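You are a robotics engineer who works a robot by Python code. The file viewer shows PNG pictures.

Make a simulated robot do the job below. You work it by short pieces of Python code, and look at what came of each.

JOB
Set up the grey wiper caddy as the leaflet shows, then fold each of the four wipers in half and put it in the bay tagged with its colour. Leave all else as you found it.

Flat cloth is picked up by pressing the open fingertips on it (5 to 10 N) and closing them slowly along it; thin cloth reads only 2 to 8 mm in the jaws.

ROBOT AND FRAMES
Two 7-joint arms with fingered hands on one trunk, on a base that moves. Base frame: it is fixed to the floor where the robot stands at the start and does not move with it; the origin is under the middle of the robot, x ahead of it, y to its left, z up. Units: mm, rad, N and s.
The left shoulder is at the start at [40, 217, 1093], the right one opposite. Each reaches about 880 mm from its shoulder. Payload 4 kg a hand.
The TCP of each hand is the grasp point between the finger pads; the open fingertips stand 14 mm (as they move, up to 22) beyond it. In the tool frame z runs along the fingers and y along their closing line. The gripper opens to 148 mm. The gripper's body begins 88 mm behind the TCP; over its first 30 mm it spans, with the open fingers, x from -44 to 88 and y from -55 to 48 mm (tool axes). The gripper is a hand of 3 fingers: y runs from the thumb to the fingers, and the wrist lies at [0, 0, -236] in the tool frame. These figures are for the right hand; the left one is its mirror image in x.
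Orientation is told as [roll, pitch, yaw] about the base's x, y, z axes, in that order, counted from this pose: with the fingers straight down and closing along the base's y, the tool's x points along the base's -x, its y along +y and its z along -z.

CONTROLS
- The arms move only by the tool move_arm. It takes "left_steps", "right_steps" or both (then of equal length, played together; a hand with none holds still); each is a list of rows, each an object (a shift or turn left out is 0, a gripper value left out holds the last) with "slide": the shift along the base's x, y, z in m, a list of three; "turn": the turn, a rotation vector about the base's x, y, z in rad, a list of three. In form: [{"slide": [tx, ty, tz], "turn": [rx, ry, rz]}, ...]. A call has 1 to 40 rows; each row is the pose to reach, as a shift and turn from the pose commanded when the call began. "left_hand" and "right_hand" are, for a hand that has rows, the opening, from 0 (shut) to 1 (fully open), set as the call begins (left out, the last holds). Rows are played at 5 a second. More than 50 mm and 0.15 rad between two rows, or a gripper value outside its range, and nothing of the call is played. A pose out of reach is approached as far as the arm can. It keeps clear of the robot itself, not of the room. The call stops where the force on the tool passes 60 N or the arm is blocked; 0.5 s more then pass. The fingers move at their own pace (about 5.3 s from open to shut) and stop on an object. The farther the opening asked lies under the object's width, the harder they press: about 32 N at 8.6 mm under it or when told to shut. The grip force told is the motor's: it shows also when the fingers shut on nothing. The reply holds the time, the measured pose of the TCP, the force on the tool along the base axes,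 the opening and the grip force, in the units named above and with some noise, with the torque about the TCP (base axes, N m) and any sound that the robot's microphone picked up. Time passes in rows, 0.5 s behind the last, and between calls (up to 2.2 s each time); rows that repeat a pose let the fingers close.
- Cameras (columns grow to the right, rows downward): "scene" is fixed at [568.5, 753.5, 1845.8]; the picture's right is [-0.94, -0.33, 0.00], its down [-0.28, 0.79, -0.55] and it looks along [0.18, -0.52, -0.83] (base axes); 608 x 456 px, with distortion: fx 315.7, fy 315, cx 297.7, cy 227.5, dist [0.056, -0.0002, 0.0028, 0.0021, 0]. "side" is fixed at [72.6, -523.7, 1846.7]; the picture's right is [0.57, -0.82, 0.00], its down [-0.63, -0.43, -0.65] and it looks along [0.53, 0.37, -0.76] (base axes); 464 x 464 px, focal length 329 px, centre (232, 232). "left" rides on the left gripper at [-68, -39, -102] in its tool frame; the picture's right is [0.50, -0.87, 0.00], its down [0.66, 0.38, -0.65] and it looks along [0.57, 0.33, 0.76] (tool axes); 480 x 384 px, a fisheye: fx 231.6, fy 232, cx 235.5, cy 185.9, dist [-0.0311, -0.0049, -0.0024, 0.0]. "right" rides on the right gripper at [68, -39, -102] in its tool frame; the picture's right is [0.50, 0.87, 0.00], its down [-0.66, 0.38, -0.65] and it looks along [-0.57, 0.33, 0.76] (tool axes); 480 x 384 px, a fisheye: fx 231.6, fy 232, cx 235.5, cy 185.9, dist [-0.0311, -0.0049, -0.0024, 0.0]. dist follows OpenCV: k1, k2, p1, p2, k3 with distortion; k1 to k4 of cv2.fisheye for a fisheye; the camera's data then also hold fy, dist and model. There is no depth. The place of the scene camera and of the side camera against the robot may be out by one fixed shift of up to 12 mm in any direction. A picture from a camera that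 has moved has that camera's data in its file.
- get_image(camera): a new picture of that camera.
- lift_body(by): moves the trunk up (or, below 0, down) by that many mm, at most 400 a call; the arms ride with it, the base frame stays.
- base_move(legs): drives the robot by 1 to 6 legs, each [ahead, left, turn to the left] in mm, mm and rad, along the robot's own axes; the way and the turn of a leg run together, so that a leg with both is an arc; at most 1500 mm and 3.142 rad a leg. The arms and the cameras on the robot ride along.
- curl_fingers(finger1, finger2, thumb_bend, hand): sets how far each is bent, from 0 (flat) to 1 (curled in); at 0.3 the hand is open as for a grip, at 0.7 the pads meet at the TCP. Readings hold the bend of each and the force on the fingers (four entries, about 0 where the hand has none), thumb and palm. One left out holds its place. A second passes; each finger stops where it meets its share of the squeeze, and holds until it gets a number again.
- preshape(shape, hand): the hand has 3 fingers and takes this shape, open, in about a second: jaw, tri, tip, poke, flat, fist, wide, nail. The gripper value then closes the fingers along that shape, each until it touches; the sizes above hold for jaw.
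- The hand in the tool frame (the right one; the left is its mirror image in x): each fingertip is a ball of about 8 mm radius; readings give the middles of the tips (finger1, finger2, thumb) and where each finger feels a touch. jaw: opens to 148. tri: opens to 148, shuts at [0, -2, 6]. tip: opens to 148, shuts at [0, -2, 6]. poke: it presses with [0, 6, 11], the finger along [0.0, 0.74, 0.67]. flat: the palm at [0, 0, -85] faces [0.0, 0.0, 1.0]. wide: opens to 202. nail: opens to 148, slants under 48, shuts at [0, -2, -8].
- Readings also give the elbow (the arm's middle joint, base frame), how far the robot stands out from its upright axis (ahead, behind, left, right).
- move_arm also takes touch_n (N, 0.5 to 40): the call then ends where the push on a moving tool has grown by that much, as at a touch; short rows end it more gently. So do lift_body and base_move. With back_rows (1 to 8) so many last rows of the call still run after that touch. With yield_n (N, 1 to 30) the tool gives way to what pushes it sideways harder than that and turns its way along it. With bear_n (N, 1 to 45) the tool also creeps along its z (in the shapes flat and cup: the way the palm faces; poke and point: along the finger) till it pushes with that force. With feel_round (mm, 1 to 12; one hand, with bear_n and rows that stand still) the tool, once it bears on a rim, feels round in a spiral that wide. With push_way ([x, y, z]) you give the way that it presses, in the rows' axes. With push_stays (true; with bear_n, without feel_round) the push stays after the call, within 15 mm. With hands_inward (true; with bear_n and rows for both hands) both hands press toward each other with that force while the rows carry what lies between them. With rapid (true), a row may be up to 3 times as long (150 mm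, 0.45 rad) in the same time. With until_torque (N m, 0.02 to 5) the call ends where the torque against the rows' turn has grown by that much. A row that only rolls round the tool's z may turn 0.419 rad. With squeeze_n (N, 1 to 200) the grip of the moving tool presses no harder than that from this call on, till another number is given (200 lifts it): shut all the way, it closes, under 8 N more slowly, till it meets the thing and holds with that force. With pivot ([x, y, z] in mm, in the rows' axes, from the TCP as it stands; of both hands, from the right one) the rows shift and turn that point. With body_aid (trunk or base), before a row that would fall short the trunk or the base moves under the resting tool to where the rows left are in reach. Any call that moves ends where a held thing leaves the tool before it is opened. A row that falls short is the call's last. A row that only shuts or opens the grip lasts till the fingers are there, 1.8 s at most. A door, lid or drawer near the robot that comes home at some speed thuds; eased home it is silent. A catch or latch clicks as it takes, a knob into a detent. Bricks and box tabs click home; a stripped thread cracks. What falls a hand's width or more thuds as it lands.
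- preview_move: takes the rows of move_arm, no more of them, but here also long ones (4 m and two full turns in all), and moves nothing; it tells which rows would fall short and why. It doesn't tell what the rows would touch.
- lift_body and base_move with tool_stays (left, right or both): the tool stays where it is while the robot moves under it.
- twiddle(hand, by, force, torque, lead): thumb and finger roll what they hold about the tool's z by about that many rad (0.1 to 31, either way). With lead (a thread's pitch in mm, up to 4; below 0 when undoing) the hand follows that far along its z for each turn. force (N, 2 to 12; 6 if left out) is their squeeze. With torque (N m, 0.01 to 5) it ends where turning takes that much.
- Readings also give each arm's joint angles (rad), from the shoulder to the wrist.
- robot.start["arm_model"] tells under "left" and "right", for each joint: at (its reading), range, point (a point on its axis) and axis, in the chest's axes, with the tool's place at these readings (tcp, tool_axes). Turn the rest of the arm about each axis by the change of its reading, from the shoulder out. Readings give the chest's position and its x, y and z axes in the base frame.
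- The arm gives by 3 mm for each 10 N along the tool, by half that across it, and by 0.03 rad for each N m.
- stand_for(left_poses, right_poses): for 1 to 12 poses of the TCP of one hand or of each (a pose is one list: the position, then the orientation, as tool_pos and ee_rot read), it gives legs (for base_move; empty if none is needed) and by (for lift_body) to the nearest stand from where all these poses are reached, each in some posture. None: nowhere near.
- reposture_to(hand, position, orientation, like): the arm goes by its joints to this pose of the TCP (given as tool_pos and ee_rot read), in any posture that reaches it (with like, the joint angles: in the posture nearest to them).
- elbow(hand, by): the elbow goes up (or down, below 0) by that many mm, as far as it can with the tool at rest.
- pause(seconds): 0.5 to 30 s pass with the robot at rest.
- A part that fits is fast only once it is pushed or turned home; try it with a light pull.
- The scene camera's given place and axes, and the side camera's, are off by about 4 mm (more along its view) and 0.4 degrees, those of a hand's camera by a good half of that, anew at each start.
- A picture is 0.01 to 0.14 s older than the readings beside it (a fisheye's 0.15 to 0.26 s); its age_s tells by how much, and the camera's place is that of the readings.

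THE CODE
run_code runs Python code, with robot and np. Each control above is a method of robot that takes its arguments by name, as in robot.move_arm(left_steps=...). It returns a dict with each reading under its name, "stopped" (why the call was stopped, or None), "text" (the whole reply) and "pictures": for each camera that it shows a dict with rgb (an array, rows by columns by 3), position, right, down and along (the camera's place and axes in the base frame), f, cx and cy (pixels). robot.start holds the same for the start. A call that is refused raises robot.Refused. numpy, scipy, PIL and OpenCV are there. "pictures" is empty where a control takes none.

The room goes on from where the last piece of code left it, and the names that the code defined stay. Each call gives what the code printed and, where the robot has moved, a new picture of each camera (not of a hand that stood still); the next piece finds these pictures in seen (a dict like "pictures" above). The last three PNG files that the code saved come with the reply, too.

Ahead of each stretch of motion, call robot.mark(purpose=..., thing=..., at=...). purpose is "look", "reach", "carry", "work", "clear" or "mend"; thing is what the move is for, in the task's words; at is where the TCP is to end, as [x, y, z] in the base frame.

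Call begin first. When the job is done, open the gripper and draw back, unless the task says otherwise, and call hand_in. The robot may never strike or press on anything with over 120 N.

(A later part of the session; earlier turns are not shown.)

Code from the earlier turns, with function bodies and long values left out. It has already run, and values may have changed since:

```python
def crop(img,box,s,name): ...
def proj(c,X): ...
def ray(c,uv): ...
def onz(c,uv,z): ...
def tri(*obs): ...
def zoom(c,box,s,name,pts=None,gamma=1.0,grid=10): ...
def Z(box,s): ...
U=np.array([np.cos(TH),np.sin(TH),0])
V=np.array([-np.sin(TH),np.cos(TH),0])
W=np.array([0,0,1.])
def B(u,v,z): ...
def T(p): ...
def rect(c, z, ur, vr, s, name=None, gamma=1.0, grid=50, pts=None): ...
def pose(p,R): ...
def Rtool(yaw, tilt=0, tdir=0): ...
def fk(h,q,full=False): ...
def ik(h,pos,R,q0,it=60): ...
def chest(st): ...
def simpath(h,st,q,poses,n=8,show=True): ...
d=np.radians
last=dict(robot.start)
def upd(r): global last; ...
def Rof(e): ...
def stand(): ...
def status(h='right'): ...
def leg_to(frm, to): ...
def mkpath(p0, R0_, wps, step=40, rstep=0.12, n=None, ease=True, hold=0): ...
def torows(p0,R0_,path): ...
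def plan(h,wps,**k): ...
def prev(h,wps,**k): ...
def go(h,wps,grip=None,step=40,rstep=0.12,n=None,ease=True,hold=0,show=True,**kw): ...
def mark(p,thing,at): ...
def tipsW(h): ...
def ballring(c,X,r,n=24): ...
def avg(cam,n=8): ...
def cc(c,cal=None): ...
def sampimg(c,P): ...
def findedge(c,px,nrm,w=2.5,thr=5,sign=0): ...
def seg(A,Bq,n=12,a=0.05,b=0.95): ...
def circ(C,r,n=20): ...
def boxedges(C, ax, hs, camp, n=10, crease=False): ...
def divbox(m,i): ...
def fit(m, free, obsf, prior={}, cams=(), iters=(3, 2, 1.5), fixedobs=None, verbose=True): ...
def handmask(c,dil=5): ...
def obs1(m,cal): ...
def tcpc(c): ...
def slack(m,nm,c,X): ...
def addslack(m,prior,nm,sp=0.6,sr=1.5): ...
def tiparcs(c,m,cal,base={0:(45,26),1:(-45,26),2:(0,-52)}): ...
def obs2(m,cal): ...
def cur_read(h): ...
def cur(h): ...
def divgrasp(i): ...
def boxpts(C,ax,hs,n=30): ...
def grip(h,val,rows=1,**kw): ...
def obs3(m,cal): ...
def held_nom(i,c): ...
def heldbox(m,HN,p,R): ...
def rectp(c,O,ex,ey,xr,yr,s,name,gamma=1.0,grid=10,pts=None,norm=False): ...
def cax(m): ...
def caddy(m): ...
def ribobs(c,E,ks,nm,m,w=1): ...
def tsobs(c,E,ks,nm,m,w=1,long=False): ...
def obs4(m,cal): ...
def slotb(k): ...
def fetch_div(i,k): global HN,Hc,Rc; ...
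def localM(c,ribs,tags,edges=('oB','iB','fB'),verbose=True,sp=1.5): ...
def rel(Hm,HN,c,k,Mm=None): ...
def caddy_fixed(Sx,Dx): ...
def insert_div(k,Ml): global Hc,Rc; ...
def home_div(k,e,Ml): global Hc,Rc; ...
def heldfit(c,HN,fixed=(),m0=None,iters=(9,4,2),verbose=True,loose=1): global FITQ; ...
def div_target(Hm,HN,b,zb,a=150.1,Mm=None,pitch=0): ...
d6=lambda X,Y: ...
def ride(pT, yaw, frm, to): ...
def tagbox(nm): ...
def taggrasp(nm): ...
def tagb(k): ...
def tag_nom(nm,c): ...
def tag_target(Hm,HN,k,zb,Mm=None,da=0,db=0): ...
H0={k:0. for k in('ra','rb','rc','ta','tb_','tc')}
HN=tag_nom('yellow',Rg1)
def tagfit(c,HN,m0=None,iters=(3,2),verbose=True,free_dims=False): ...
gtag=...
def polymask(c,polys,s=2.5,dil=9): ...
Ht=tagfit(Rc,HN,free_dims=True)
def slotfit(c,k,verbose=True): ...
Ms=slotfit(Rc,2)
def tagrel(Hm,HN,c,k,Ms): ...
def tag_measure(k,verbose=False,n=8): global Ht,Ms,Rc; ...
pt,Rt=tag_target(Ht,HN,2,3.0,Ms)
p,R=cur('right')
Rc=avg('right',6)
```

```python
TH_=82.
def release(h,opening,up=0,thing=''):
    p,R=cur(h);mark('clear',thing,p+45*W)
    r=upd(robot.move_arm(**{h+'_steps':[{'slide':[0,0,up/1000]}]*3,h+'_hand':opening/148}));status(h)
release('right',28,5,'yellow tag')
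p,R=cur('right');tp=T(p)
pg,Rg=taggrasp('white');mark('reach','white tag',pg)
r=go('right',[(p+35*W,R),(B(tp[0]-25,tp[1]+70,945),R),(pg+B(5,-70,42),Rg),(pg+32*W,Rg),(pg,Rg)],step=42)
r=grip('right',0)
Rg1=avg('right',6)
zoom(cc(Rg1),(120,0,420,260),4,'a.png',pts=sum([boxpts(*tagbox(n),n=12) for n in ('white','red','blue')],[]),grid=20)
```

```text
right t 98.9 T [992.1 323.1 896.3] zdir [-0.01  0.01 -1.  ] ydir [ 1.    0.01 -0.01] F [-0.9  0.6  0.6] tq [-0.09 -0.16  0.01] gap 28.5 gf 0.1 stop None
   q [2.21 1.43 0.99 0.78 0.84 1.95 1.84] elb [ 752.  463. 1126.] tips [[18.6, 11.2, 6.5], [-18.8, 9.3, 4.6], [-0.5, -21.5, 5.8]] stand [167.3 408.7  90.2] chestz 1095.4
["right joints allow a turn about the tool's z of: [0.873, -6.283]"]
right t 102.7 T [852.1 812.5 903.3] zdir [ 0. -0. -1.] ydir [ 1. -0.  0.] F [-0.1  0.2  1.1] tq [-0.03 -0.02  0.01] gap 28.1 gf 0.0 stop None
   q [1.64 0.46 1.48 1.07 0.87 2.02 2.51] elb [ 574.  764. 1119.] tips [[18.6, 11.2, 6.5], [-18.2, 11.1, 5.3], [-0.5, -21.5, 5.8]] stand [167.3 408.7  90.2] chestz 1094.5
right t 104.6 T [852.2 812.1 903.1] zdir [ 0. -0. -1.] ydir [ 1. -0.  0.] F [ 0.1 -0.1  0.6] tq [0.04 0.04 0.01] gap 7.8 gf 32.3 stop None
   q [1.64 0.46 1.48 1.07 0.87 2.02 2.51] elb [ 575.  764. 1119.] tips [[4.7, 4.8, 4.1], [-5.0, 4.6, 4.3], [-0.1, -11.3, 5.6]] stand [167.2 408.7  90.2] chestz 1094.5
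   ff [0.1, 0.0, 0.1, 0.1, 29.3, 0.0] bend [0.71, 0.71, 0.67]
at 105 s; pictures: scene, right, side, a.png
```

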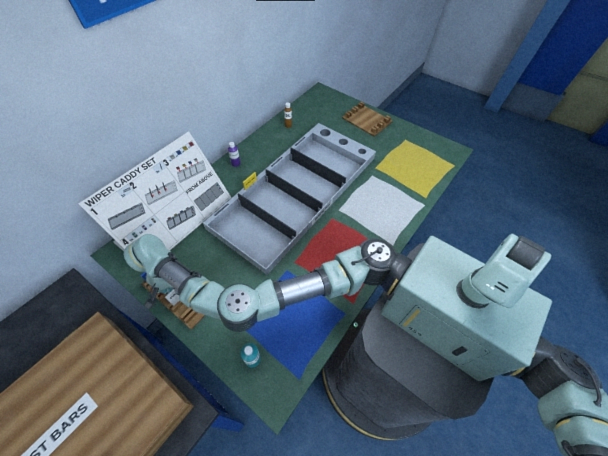

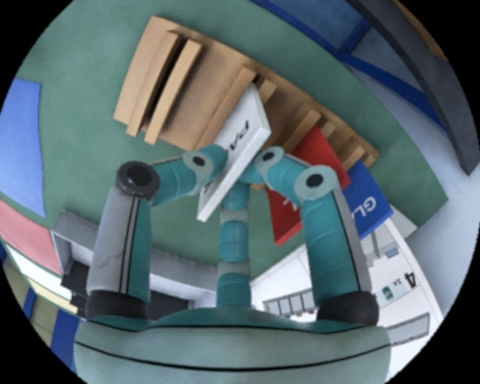

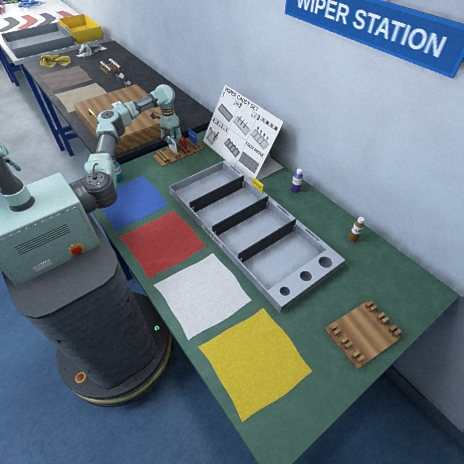

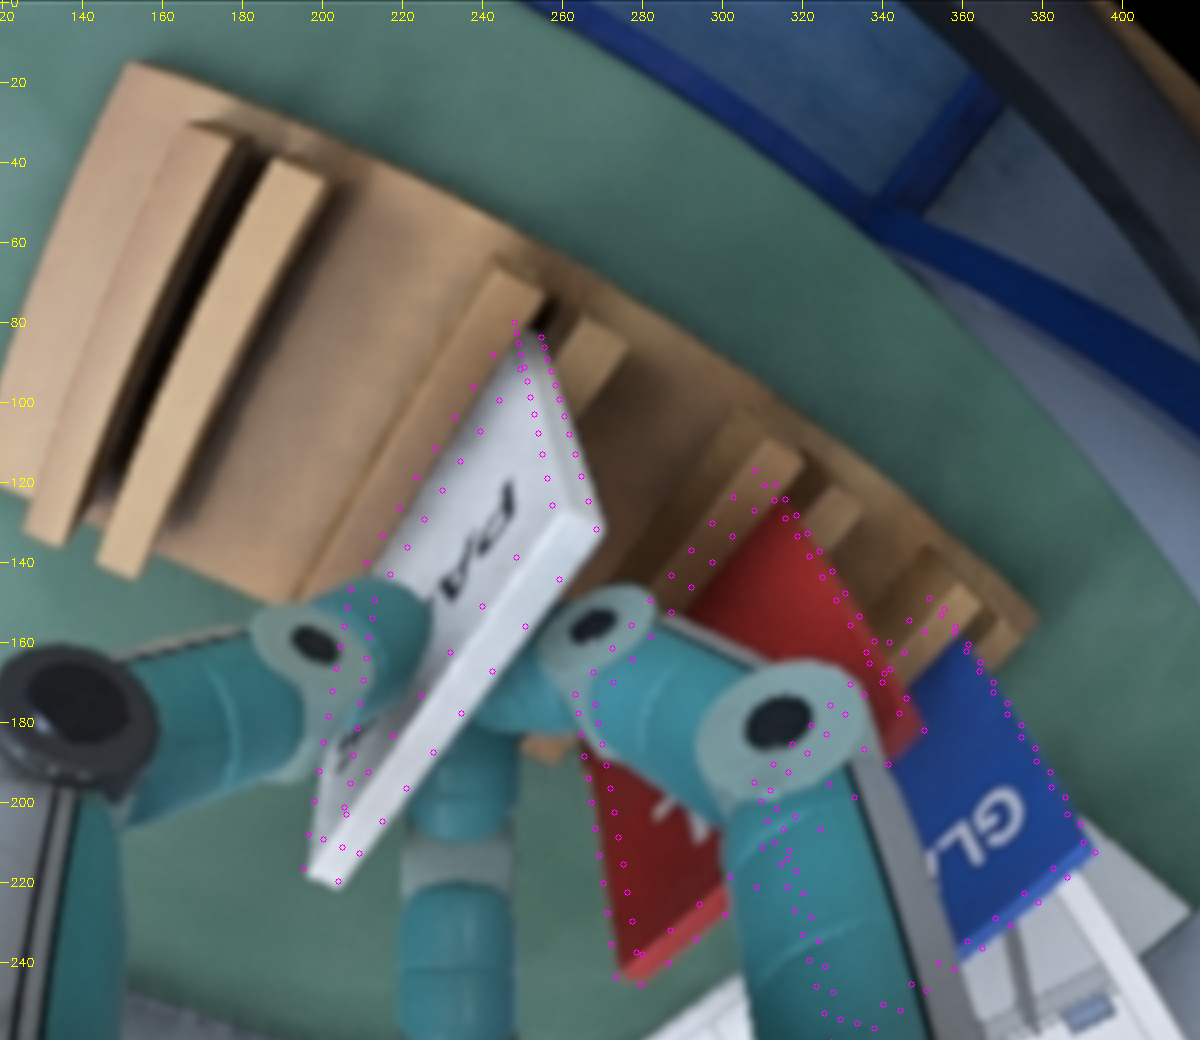

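```python
HN=tag_nom('white',Rg1);Ht=dict(H0)
_tagfit=tagfit
def tagfit(c,HN,m0=None,iters=(3,2),verbose=True,free_dims=True):
    p,R=tcpc(c);m=dict(m0 or H0)
    hs=[70.8/2,5.85/2,HN['hs'][2]+0.6]
    def ob(m,cal):
        C,ax,_=heldbox(m,HN,p,R);o=[]
        for k,e in boxedges(C,ax,hs,c['position'],n=14,crease=True).items():
            if k[0]==1:
                if k[2]==-1: continue
                e=(e[0][4:10:2],e[1][4:10:2])
            w=0.5 if k in((0,-1,1),(1,-1,1)) else 0.25 if k in((0,-1,-1),(2,-1,-1)) else 1
            o.append((c,k,*e,{'thr':2.0,'ws':0.7 if w==0.5 else 1,'w':w}))
        return o
    pr={'ra':(0,30),'rb':(0,20),'rc':(0,30),'ta':(0,0.8),'tb_':(0,0.8),'tc':(0,0.6)}
    mm,_,dd,meas=fit(m,list(pr),ob,prior=pr,iters=iters,verbose=verbose)
    if verbose: print({k[2]:(len(r),round(float(np.median(r)),2)) for k,r in dd.items() if len(r)})
    return mm
pt,Rt=tag_target(H0,HN,4,13,None,da=-1.7,db=0.6);print(T(pt))
p,R=cur('right');tp=T(p)
mark('carry','white tag',pt-54*W)
r=go('right',[(p+35*W,R),(B(tp[0]+3,tp[1]-75,972),R),(B(960,390,982),Rt)],step=44)
st=stand()
r=upd(robot.base_move(legs=[leg_to(st,(168,70,90))]));status('right')
r=go('right',[(pt+B(-3,8,18),Rt),(pt,Rt)],step=20,hold=2)
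e=tag_measure(4,True)
zoom(cc(Rc),(180,55,300,235),6,'a.png',pts=boxpts(*heldbox(Ht,HN,*tcpc(Rc)),n=8))
```

```text
[990.82  -7.29 950.93]
["right joints allow a turn about the tool's z of: [1.745, -5.236]"]
right t 107.9 T [959.8 390.6 981.8] zdir [ 0. -0. -1.] ydir [ 1. -0.  0.] F [-0.2  0.   0.7] tq [-0.01 -0.03  0.01] gap 7.8 gf 32.0 stop None
   q [2.33 1.11 1.02 1.06 0.6  1.95 1.81] elb [ 725.  542. 1202.] tips [[4.7, 4.8, 4.1], [-5.0, 4.6, 4.3], [-0.1, -11.3, 5.6]] stand [167.2 408.7  90.2] chestz 1094.5
right t 110.9 T [960.2  49.5 981.7] zdir [ 0. -0. -1.] ydir [ 1.   -0.01  0.  ] F [ 0.1 -0.1  0.3] tq [0.01 0.03 0.  ] gap 7.8 gf 32.4 stop None
   q [2.32 1.11 1.02 1.06 0.6  1.95 1.81] elb [ 726.  200. 1202.] tips [[4.7, 4.8, 4.1], [-5.0, 4.6, 4.3], [-0.1, -11.3, 5.6]] stand [169.8  71.   90.4] chestz 1094.5
["right joints allow a turn about the tool's z of: [1.222, -5.061]"]
right t 112.5 T [990.9  -7.5 951.3] zdir [ 0.  0. -1.] ydir [ 1. -0.  0.] F [-0.1  0.1  0.3] tq [-0.   -0.02  0.01] gap 7.8 gf 31.9 stop None
   q [2.53 1.34 0.71 0.77 0.71 2.02 1.84] elb [ 747.  128. 1162.] tips [[4.7, 4.8, 4.1], [-5.0, 4.6, 4.3], [-0.1, -11.3, 5.6]] stand [169.7  71.1  90.4] chestz 1094.5
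{'ra': '-33.4±4.3', 'rb': '1.6±4.9', 'rc': '-2.1±3.4', 'ta': '-0.8±0.2', 'tb_': '0.4±0.2', 'tc': '0.9±0.3'}
{(0, -1, -1): (14, -0.98), (0, -1, 1): (14, -0.26), (0, 1, 1): (14, 0.04), (1, -1, 1): (2, 0.23), (1, 1, 1): (3, -0.33), (2, -1, -1): (14, 1.1), (2, -1, 1): (14, 0.01), (2, 1, -1): (3, 0.19)}
{'u0': '682.2±0.5', 'v0': '-162.3±0.7', 'psi': '-5.9±2.1', 'ta_': '304.0±0.2', 'tl': '35.3±0.2'}
{'f': (15, -0.03), 'n': (4, -0.03), 'fa': (2, 0.11), 'oB': (10, 0.0)}
{'ra': -33.4, 'rb': 1.6, 'rc': -2.1, 'ta': -0.8, 'tb_': 0.4, 'tc': 0.9} {'u0': 682.2, 'v0': -162.3, 'psi': -5.9, 'ta_': 304.0, 'tl': 35.3}
left,right bottom corners (du,dv,dz) [[-2.07, 1.52, 14.41], [-1.86, 1.52, 14.18]] lean u,v 0.033 -0.003
at 113 s; pictures: scene, right, left, side, a.png
```

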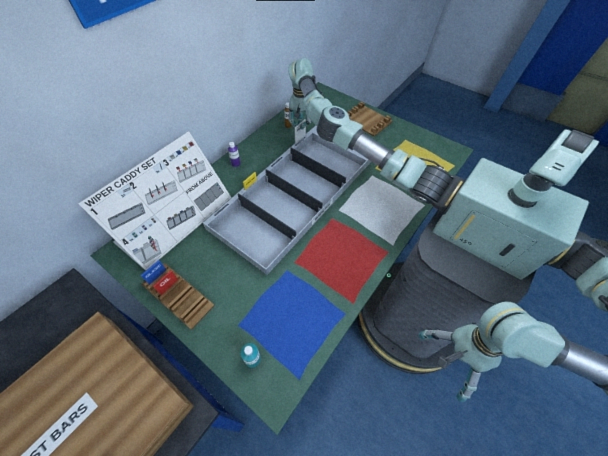

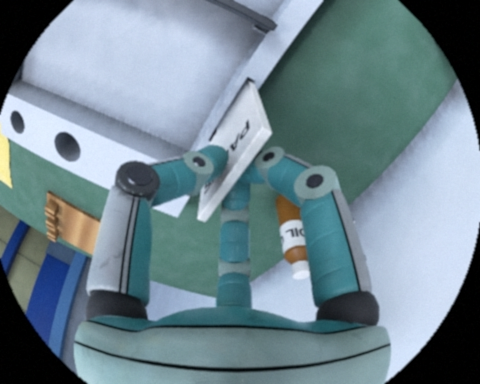

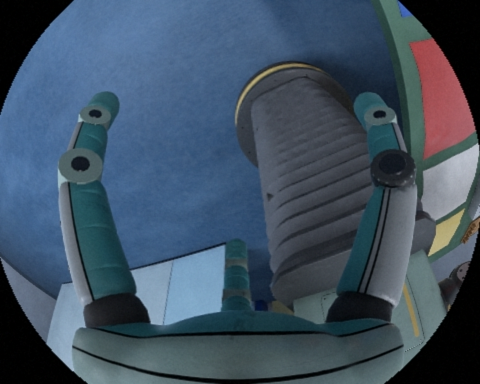

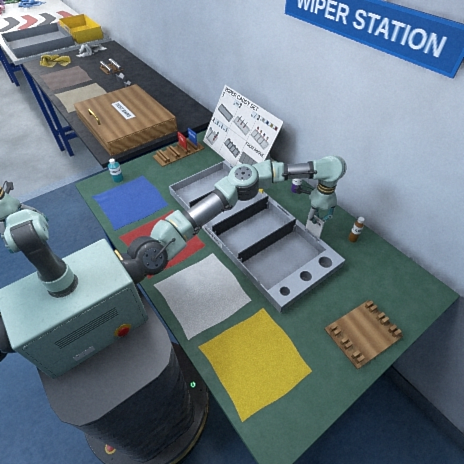

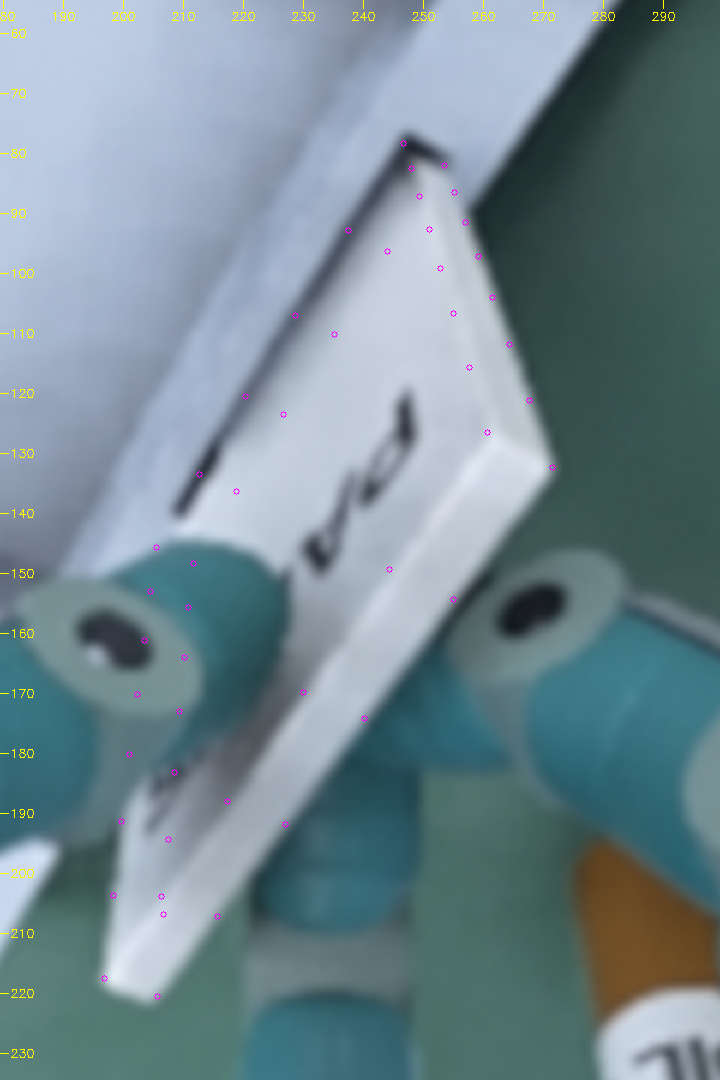

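```python
def tagfit(c,HN,m0=None,iters=(3,2),verbose=True,free_dims=True):
    p,R=tcpc(c);m=dict(m0 or H0)
    hs=[70.6/2,5.85/2,HN['hs'][2]]
    def ob(m,cal):
        C,ax,_=heldbox(m,HN,p,R);o=[];q=cc(c,cal)
        for k,e in boxedges(C,ax,hs,c['position'],n=14,crease=True).items():
            if k[0]==1: e=(e[0][4:10:2],e[1][4:10:2])
            w=0.5 if k in((0,-1,1),(1,-1,1),(1,-1,-1)) else 0.25 if k in((0,-1,-1),(2,-1,-1)) else 1
            op={'thr':2.0,'ws':0.7 if w==0.5 else 1,'w':w}
            if k in((0,-1,-1),(1,-1,-1)):
                a=proj(q,[e[0][1],e[0][1]+e[1][1],e[0][1]+10*ax[2]]);t=a[1]-a[0];op['sign']=int(np.sign((a[2]-a[0])@np.array([-t[1],t[0]])))
            o.append((c,k,*e,op))
        return o
    pr={'ra':(0,20),'rb':(0,15),'rc':(0,20),'ta':(0,0.8),'tb_':(0,0.8),'tc':(0,0.6)}
    mm,_,dd,meas=fit(m,list(pr),ob,prior=pr,iters=iters,verbose=verbose)
    if verbose: print({k[2]:(len(r),round(float(np.median(r)),2)) for k,r in dd.items() if len(r)})
    return mm
Ht=dict(H0)
e=tag_measure(4,True)
zoom(cc(Rc),(195,65,285,155),11,'a.png',pts=boxpts(*heldbox(Ht,HN,*tcpc(Rc)),n=12))
```

```text
{'ra': '-15.0±3.4', 'rb': '-10.4±3.5', 'rc': '-8.8±2.9', 'ta': '-0.4±0.2', 'tb_': '0.8±0.1', 'tc': '1.1±0.3'}
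{(0, -1, -1): (14, -0.21), (0, -1, 1): (14, -0.2), (0, 1, 1): (14, 0.1), (1, -1, -1): (3, 0.19), (1, -1, 1): (3, 0.33), (1, 1, 1): (3, -0.19), (2, -1, -1): (14, 0.9), (2, -1, 1): (14, -0.0), (2, 1, -1): (3, 0.1)}
{'u0': '682.3±0.5', 'v0': '-162.3±0.7', 'psi': '-5.8±2.1', 'ta_': '304.0±0.2', 'tl': '35.3±0.2'}
{'f': (15, -0.02), 'n': (4, -0.03), 'fa': (2, 0.1), 'oB': (10, 0.01)}
{'ra': -15.0, 'rb': -10.4, 'rc': -8.8, 'ta': -0.4, 'tb_': 0.8, 'tc': 1.1} {'u0': 682.3, 'v0': -162.3, 'psi': -5.8, 'ta_': 304.0, 'tl': 35.3}
left,right bottom corners (du,dv,dz) [[-0.17, 0.28, 14.12], [-0.43, 0.28, 14.74]] lean u,v 0.015 0.009
at 113 s; pictures: a.png
```

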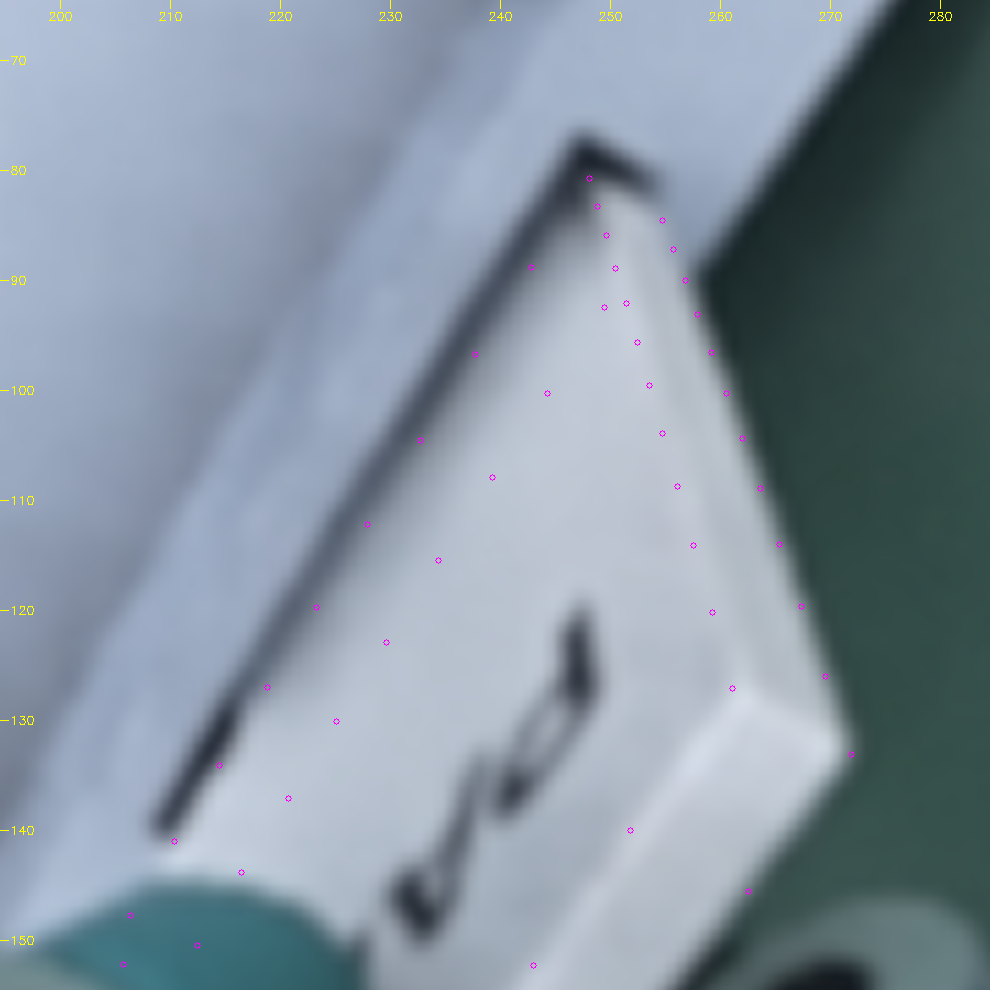

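```python
def raw(h,slides,**kw):
    r=upd(robot.move_arm(**{h+'_steps':[{'slide':[float(x)/1000 for x in s]} for s in slides]},**kw))
    ex=[l for l in r['text'].split('\n') if not l.startswith(('left_','right_','clock','trunk tr','robot x','stands out','chest ','right joints','left joints'))]
    if ex: print(ex)
    status(h);return r
def tag_in(e,nm):
    p,R=cur('right');h=e[:,2].mean();c=-e[:,0].mean()*U-e[:,1].mean()*V
    zs=[-(h-4)*0.55,-(h-4)]+list(-(h-4)-2*np.arange(1,7))
    mark('carry',nm+' tag',p-(h+40)*W)
    r=raw('right',[c*min(1,0.7+0.3*i)+z*W for i,z in enumerate(zs)],touch_n=3.5)
    p2,_=cur('right');print('moved',T(p2-p),'asked',T(c+zs[-1]*W))
    ok=r['stopped'] is None and abs((p2-p)[2]-zs[-1])<1.5 and last['right_contact_force'][2]<3
    return ok
def tag_home(nm):
    p,R=cur('right');dz=p[2]-897.3;mark('work',nm+' tag',p-dz*W)
    r=go('right',[(p-(dz+6.5)*W,R)],step=4.6,ease=False,touch_n=12);print(T(cur('right')[0]))
ok=tag_in(e,'white');print(ok)
Rc=avg('right',6)
zoom(cc(Rc),(170,65,320,235),6,'a.png',pts=boxpts(*heldbox(Ht,HN,*tcpc(Rc)),n=8))
```

```text
right t 114.6 T [991.2  -8.1 928.7] zdir [ 0. -0. -1.] ydir [ 1. -0.  0.] F [-0.9  0.  -0.4] tq [-0.   -0.15  0.  ] gap 7.8 gf 32.2 stop None
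   q [2.47 1.34 0.83 0.8  0.72 1.93 1.87] elb [ 748.  131. 1155.] tips [[4.7, 4.8, 4.1], [-5.0, 4.6, 4.3], [-0.1, -11.3, 5.6]] stand [169.7  71.1  90.4] chestz 1094.5
moved [  0.27  -0.63 -22.54] asked [  0.3   -0.28 -22.43]
True
at 115 s; pictures: scene, right, side, a.png
```

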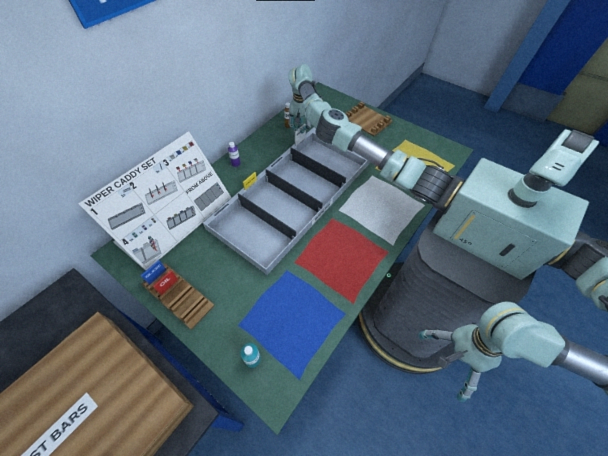

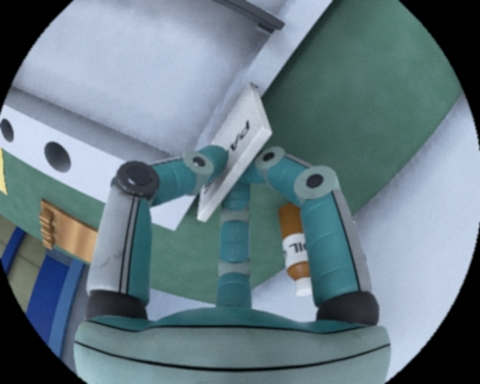

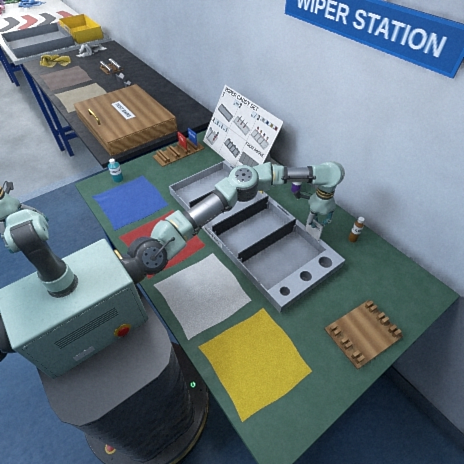

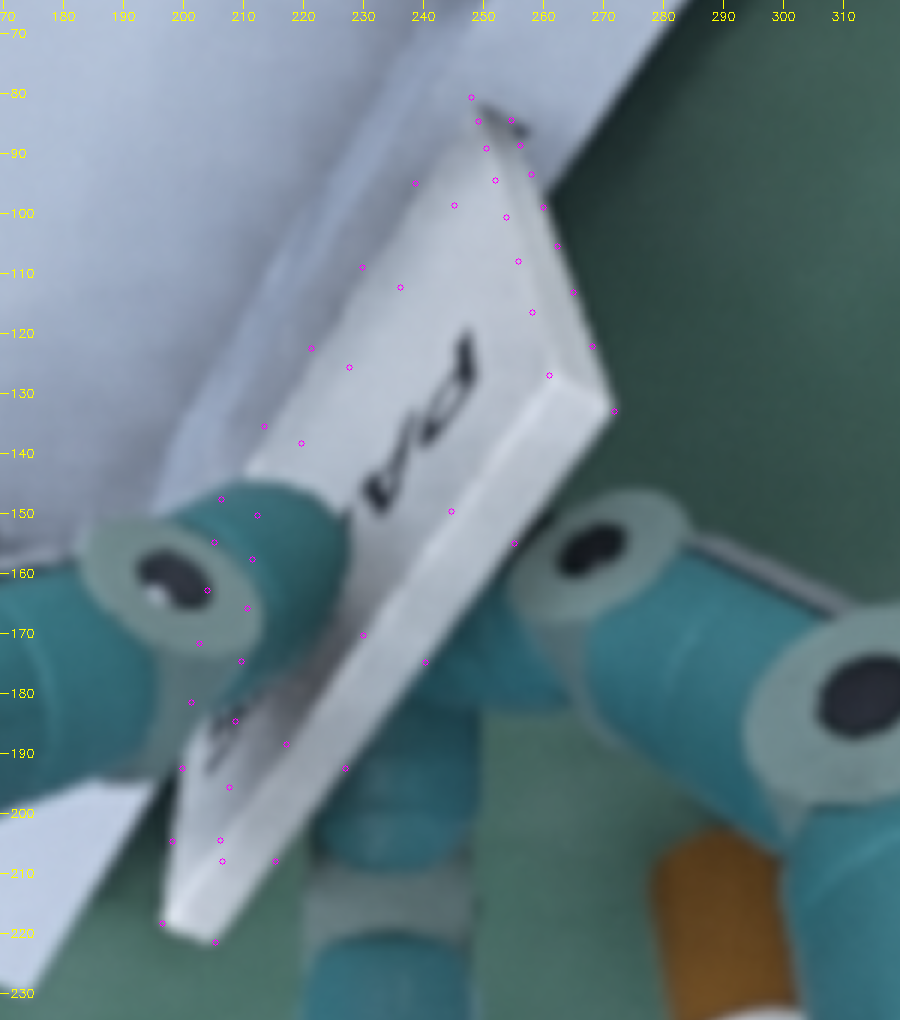

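```python
tag_home('white')
Rw=avg('right',6)
up=5 if last['stopped'] is None else 0
assert abs(cur('right')[0][2]-897)<2
release('right',28,up,'white tag')
p,R=cur('right');tp=T(p);st=stand()
pg,Rg=taggrasp('red');mark('reach','red tag',pg)
A2=(168,575,90)
pn,yn=ride(T(pg)+[0,0,45],d(-90),st,A2)
r=go('right',[(p+35*W,R),(B(tp[0]-20,tp[1]+70,946),R),(pn,Rtool(yn))],step=44)
r=upd(robot.base_move(legs=[leg_to(stand(),A2)]));status('right')
r=go('right',[(pg+24*W,Rg),(pg,Rg)],step=22,hold=1)
Rg1=avg('right',6)
zoom(cc(Rg1),(120,0,420,260),4,'a.png',pts=sum([boxpts(*tagbox(n),n=12) for n in ('red','blue')],[]),grid=20)
```

```text
["right joints allow a turn about the tool's z of: [1.047, -5.061]"]
right t 116.8 T [990.2  -8.5 896.1] zdir [ 0.01 -0.01 -1.  ] ydir [ 1.   -0.    0.01] F [ 0.4 -1.9 11.1] tq [-0.03 -0.1   0.02] gap 8.1 gf 32.1 stop None
   q [2.4  1.35 1.01 0.83 0.72 1.79 1.93] elb [ 749.  133. 1146.] tips [[3.7, 5.2, 3.0], [-5.0, 4.6, 4.3], [0.6, -11.7, 4.2]] stand [169.8  71.   90.4] chestz 1094.6
[990.18  -8.47 896.15]
right t 118.0 T [990.9  -7.9 895.5] zdir [ 0. -0. -1.] ydir [ 1.   -0.01  0.  ] F [-0.3 -0.3  0.1] tq [ 0.05 -0.07  0.  ] gap 28.1 gf 0.0 stop None
   q [2.41 1.35 1.   0.83 0.72 1.8  1.93] elb [ 749.  133. 1146.] tips [[18.6, 10.7, 4.8], [-18.4, 11.1, 4.9], [-0.2, -21.2, 6.2]] stand [169.7  71.1  90.4] chestz 1094.5
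["right joints allow a turn about the tool's z of: [1.396, -6.283]"]
right t 120.9 T [912.2 312.9 948.7] zdir [-0.  0. -1.] ydir [ 1.  0. -0.] F [ 0.2 -0.3 -0.1] tq [0.03 0.02 0.01] gap 27.4 gf 0.1 stop None
   q [1.93 0.67 1.51 1.2  0.67 1.85 2.25] elb [ 637.  360. 1191.] tips [[18.3, 11.5, 6.2], [-19.3, 10.3, 6.4], [-0.2, -21.2, 6.2]] stand [169.7  71.1  90.4] chestz 1094.4
right t 124.5 T [914.8 804.5 948.9] zdir [-0.  0. -1.] ydir [ 1. -0. -0.] F [0.4 0.6 0.6] tq [-0.1   0.08  0.  ] gap 27.4 gf 0.0 stop None
   q [1.93 0.67 1.51 1.2  0.67 1.85 2.25] elb [ 640.  855. 1191.] tips [[18.3, 11.5, 6.2], [-19.3, 10.3, 6.4], [-0.2, -21.2, 6.2]] stand [173.4 564.6  89.7] chestz 1094.4
["right joints allow a turn about the tool's z of: [1.396, -6.283]"]
right t 126.0 T [912.1 814.1 903.4] zdir [-0.  0. -1.] ydir [ 1. -0. -0.] F [-0.2  0.3  0.5] tq [-0.06 -0.05  0.  ] gap 27.4 gf 0.1 stop None
   q [1.81 0.66 1.58 1.24 0.78 1.79 2.27] elb [ 638.  867. 1159.] tips [[18.3, 11.5, 6.2], [-19.3, 10.3, 6.4], [-0.2, -21.2, 6.2]] stand [173.4 564.5  89.7] chestz 1094.4
at 126 s; pictures: scene, right, left, side, a.png
```

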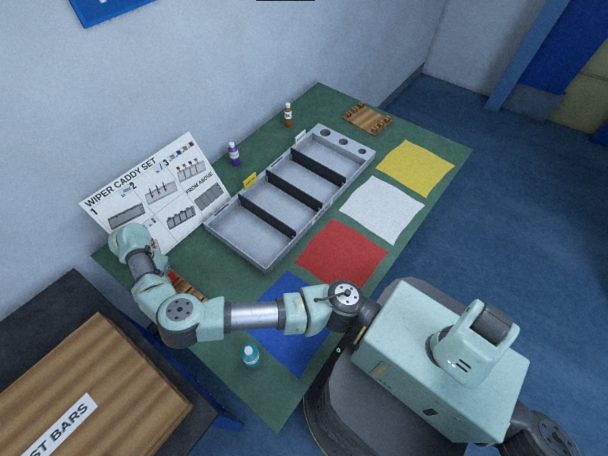

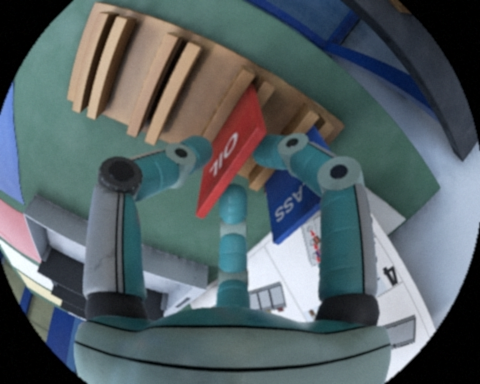

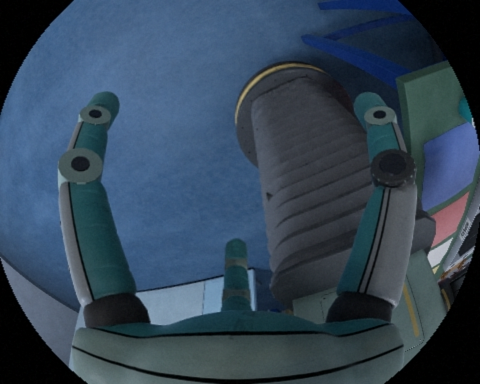

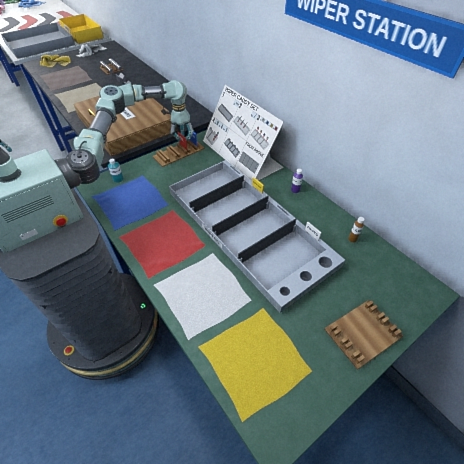

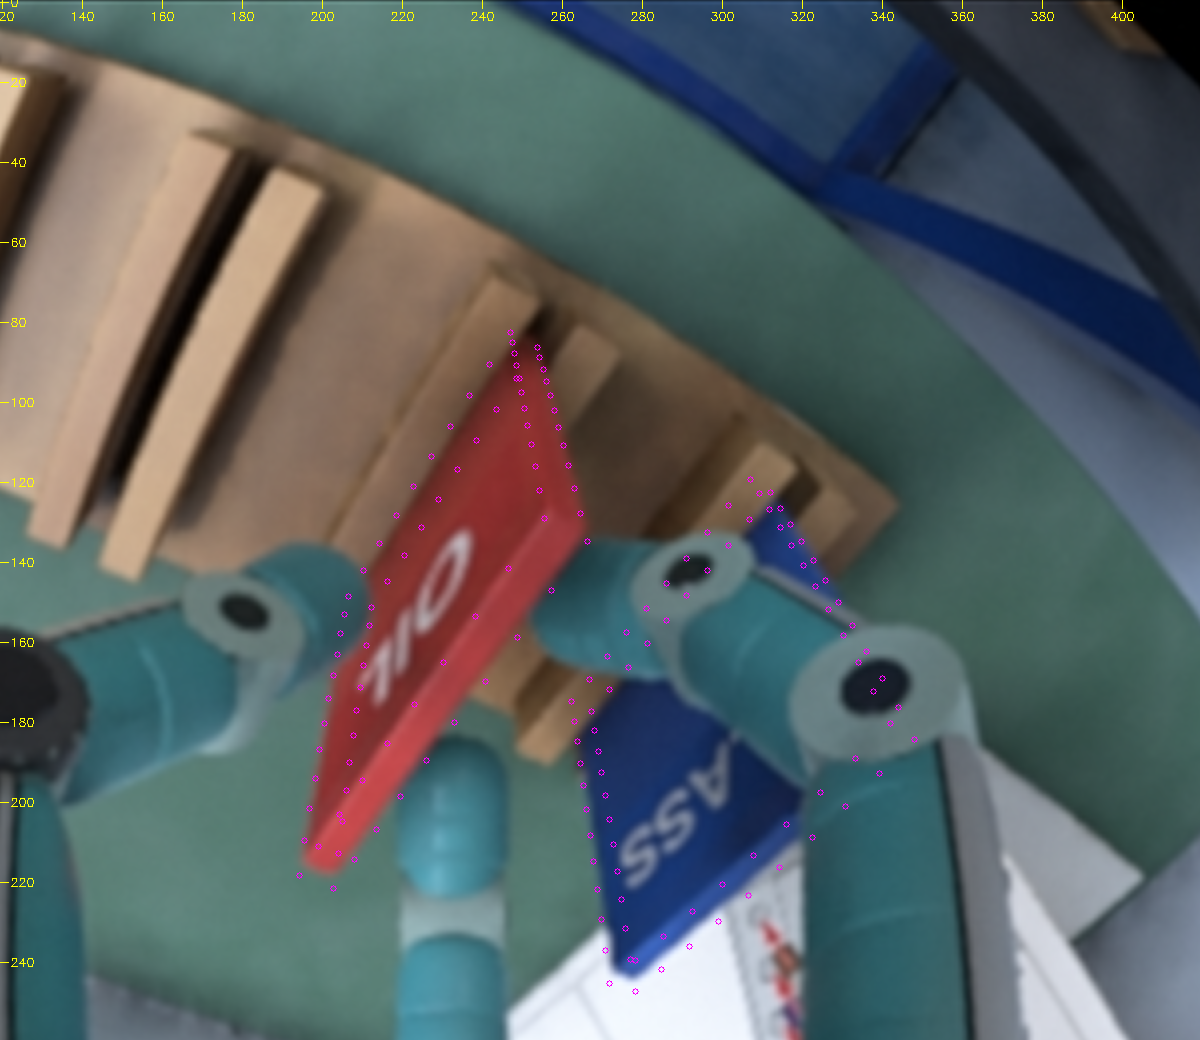

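```python
r=grip('right',0)
Rg1=avg('right',6)
zoom(cc(Rg1),(170,60,420,260),4,'b.png',pts=sum([boxpts(*tagbox(n),n=12) for n in ('red','blue')],[]),grid=20)
HN=tag_nom('red',Rg1);Ht=dict(H0)
pt,Rt=tag_target(H0,HN,1,13,None,da=-1.7,db=0.6);print(T(pt))
p,R=cur('right');tp=T(p)
mark('carry','red tag',pt-54*W)
r=go('right',[(p+35*W,R),(B(tp[0]+3,tp[1]-75,958),R),(pt+B(-8,60,12),Rt),(pt,Rt)],step=40,hold=3)
e=tag_measure(1,True)
zoom(cc(Rc),(195,65,285,155),11,'a.png',pts=boxpts(*heldbox(Ht,HN,*tcpc(Rc)),n=12))
zoom(cc(Rc),(0,0,480,384),2.5,'c.png',grid=0)
```

```text
right t 127.8 T [912.1 814.2 903.2] zdir [-0.  0. -1.] ydir [ 1. -0. -0.] F [-0.8 -0.6  0.7] tq [ 0.08 -0.03  0.03] gap 6.7 gf 32.1 stop None
   q [1.81 0.66 1.58 1.23 0.78 1.79 2.27] elb [ 638.  866. 1159.] tips [[5.4, 4.8, 3.8], [-4.7, 5.5, 4.5], [0.1, -9.6, 4.1]] stand [173.4 564.5  89.7] chestz 1094.4
   ff [0.0, 30.8, 0.0, 0.1, 32.1, 0.0] bend [0.71, 0.71, 0.68]
[993.22 489.08 951.02]
["right joints allow a turn about the tool's z of: [1.222, -5.061]"]
right t 130.9 T [992.9 489.3 950.9] zdir [ 0. -0. -1.] ydir [ 1. -0.  0.] F [-0.3  0.4 -0.2] tq [-0.08 -0.05  0.  ] gap 6.7 gf 31.9 stop None
   q [2.59 1.31 0.74 0.76 0.65 1.97 1.88] elb [ 747.  622. 1170.] tips [[5.4, 4.8, 3.8], [-4.7, 5.5, 4.5], [0.1, -9.6, 4.1]] stand [173.4 564.5  89.7] chestz 1094.4
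{'ra': '-10.3±3.6', 'rb': '3.6±4.4', 'rc': '-7.5±3.0', 'ta': '-0.5±0.2', 'tb_': '1.4±0.1', 'tc': '1.1±0.3'}
{(0, -1, -1): (13, -0.06), (0, -1, 1): (14, 0.08), (0, 1, 1): (14, 0.03), (1, -1, -1): (2, 0.21), (1, -1, 1): (1, 1.47), (1, 1, 1): (3, -0.1), (2, -1, -1): (14, -0.57), (2, -1, 1): (13, 0.01), (2, 1, -1): (3, -0.19)}
{'u0': '683.4±1.3', 'v0': '-162.1±0.7', 'psi': '-3.9±1.8', 'ta_': '303.9±0.2', 'tl': '35.4±0.4'}
{'f': (16, -0.0), 'n': (4, 0.0), 'oB': (6, -0.0)}
{'ra': -10.3, 'rb': 3.6, 'rc': -7.5, 'ta': -0.5, 'tb_': 1.4, 'tc': 1.1} {'u0': 683.4, 'v0': -162.1, 'psi': -3.9, 'ta_': 303.9, 'tl': 35.4}
left,right bottom corners (du,dv,dz) [[0.38, 0.57, 13.95], [0.22, 0.57, 14.04]] lean u,v 0.007 0.001
at 131 s; pictures: scene, right, side, b.png, a.png, c.png
```

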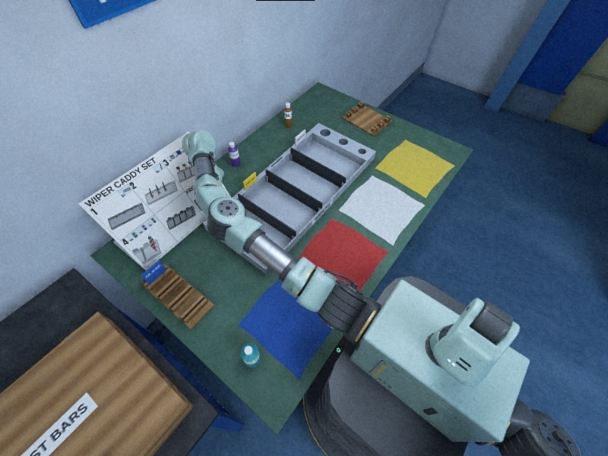

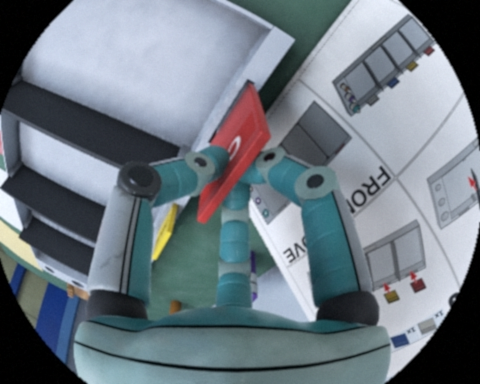

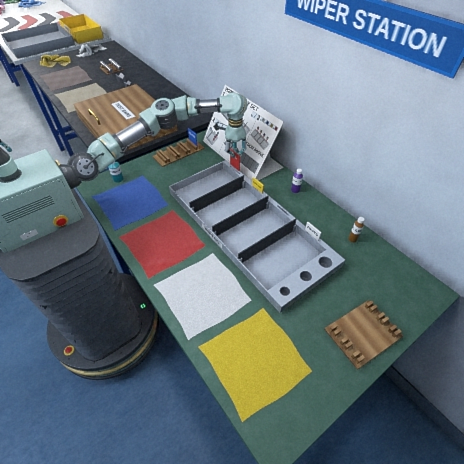

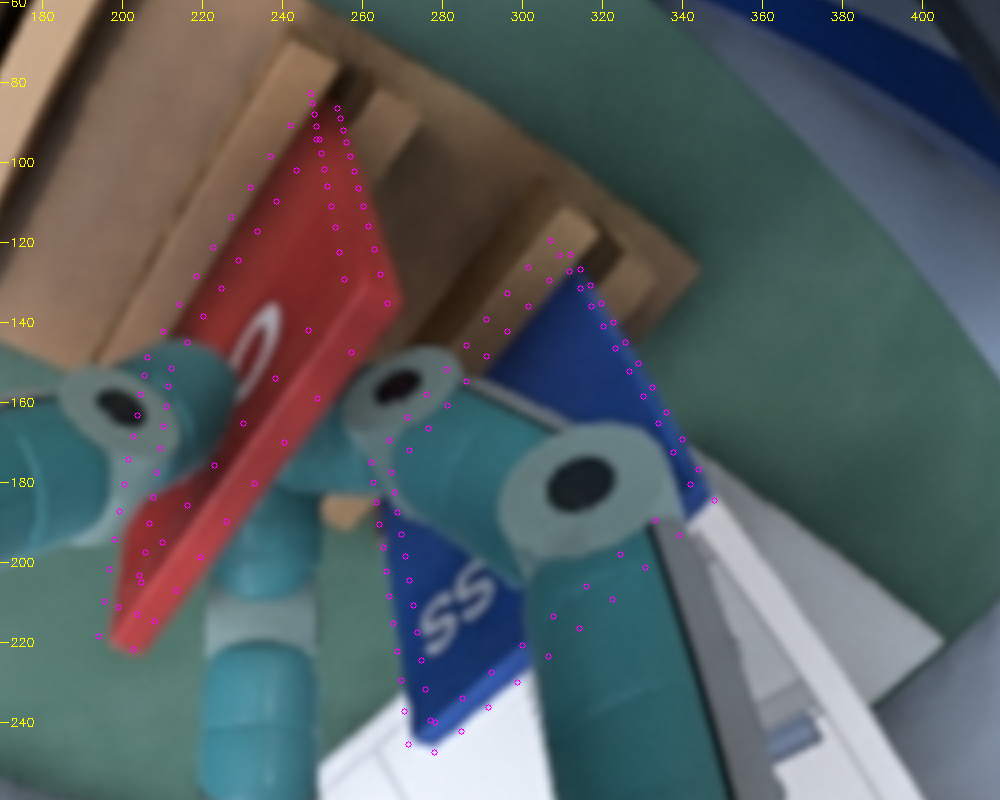

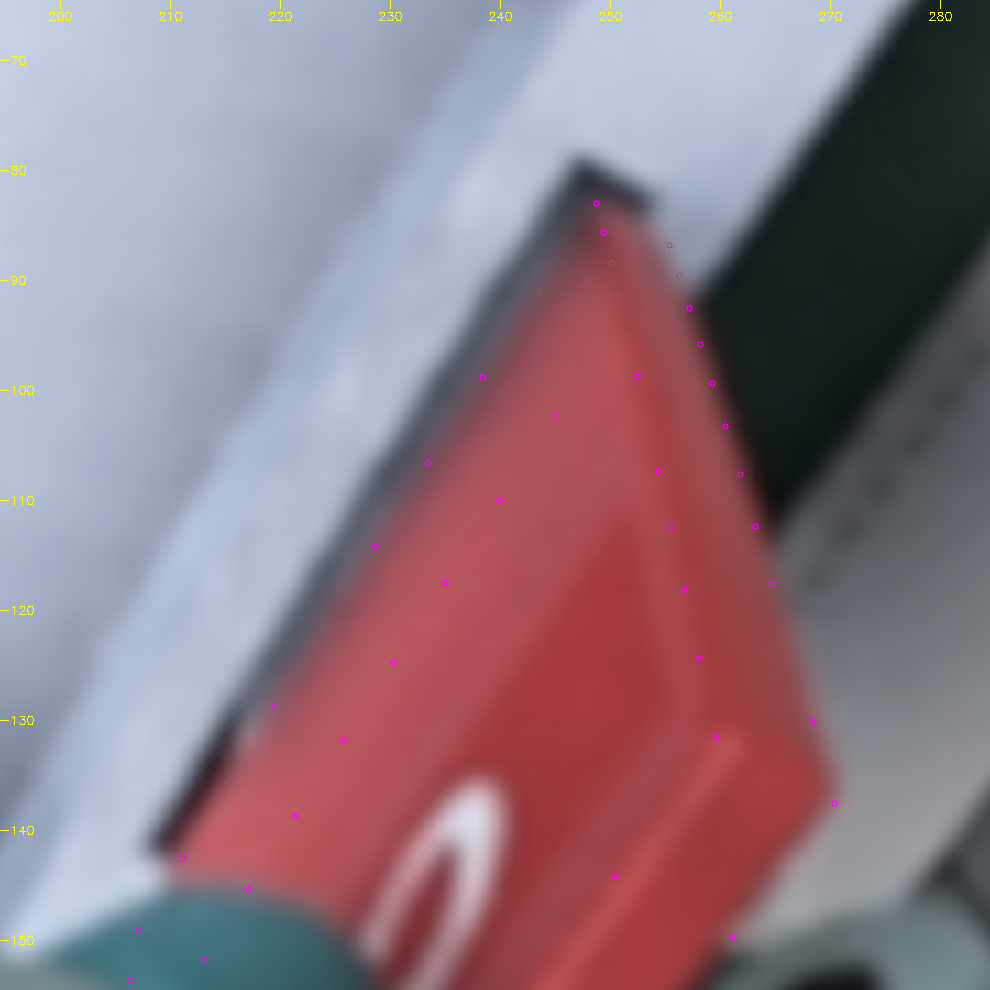

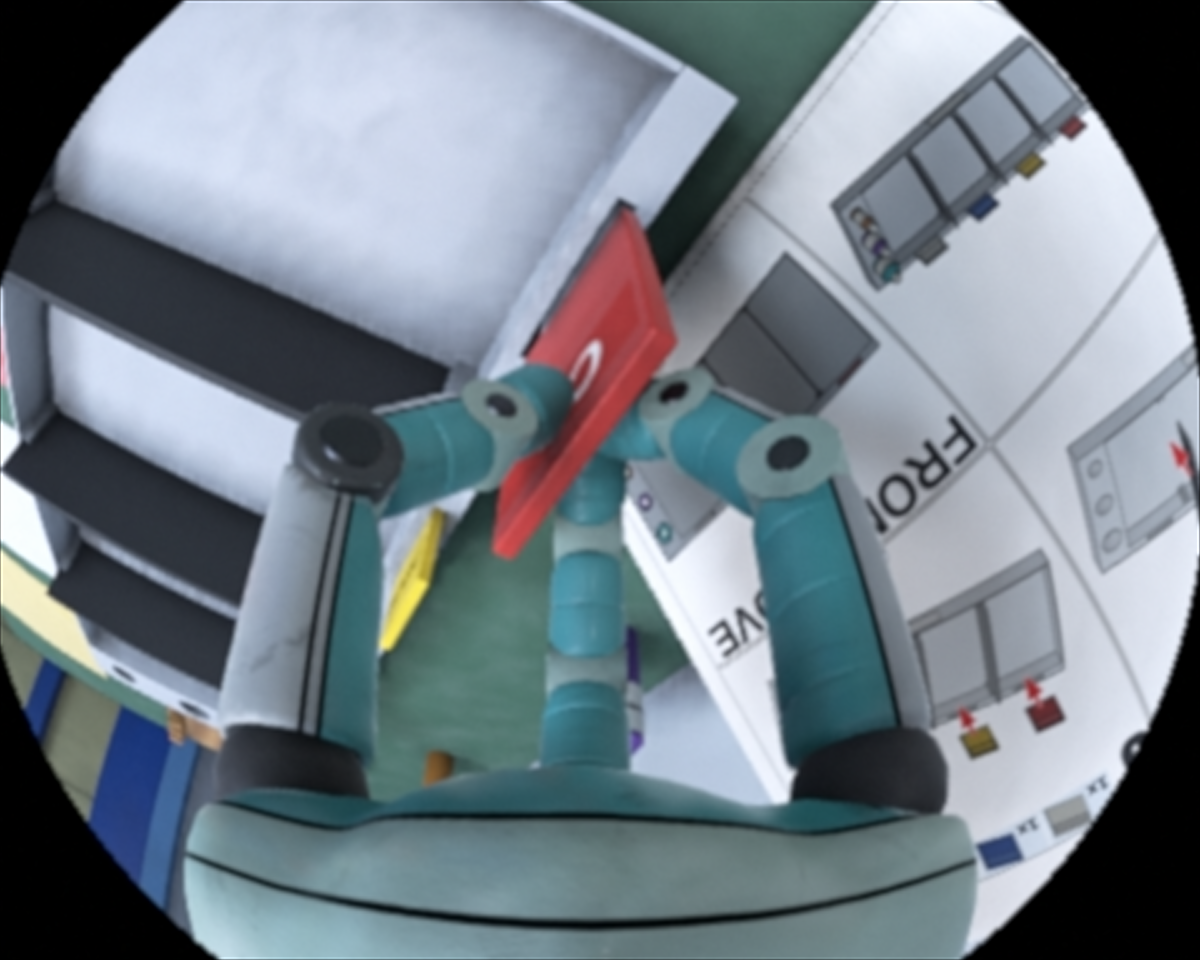

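```python
e[:,1]*=0.7
ok=tag_in(e,'red');print(ok)
if ok: tag_home('red')
Rc=avg('right',6)
zoom(cc(Rc),(170,65,320,235),6,'a.png',pts=boxpts(*heldbox(Ht,HN,*tcpc(Rc)),n=8))
```

```text
right t 133.0 T [992.8 488.4 929.4] zdir [ 0. -0. -1.] ydir [ 1. -0.  0.] F [-1.  -0.1  0.2] tq [ 0.02 -0.16  0.  ] gap 6.7 gf 32.3 stop None
   q [2.53 1.32 0.84 0.79 0.67 1.89 1.9 ] elb [ 749.  625. 1162.] tips [[5.4, 4.8, 3.8], [-4.7, 5.5, 4.5], [0.1, -9.6, 4.1]] stand [173.4 564.5  89.7] chestz 1094.4
moved [ -0.1   -0.95 -21.52] asked [ -0.3   -0.4  -21.99]
True
["right joints allow a turn about the tool's z of: [1.047, -5.061]"]
right t 135.3 T [992.3 487.9 896.3] zdir [ 0.   -0.01 -1.  ] ydir [1. 0. 0.] F [ 0.1 -3.1 11.8] tq [ 0.09 -0.    0.01] gap 6.7 gf 32.2 stop None
   q [2.46 1.34 1.   0.82 0.68 1.76 1.96] elb [ 750.  627. 1151.] tips [[4.3, 5.2, 2.9], [-4.9, 4.6, 3.6], [0.1, -9.6, 4.1]] stand [173.4 564.5  89.7] chestz 1094.6
[992.35 487.87 896.34]
at 135 s; pictures: scene, right, side, a.png
```

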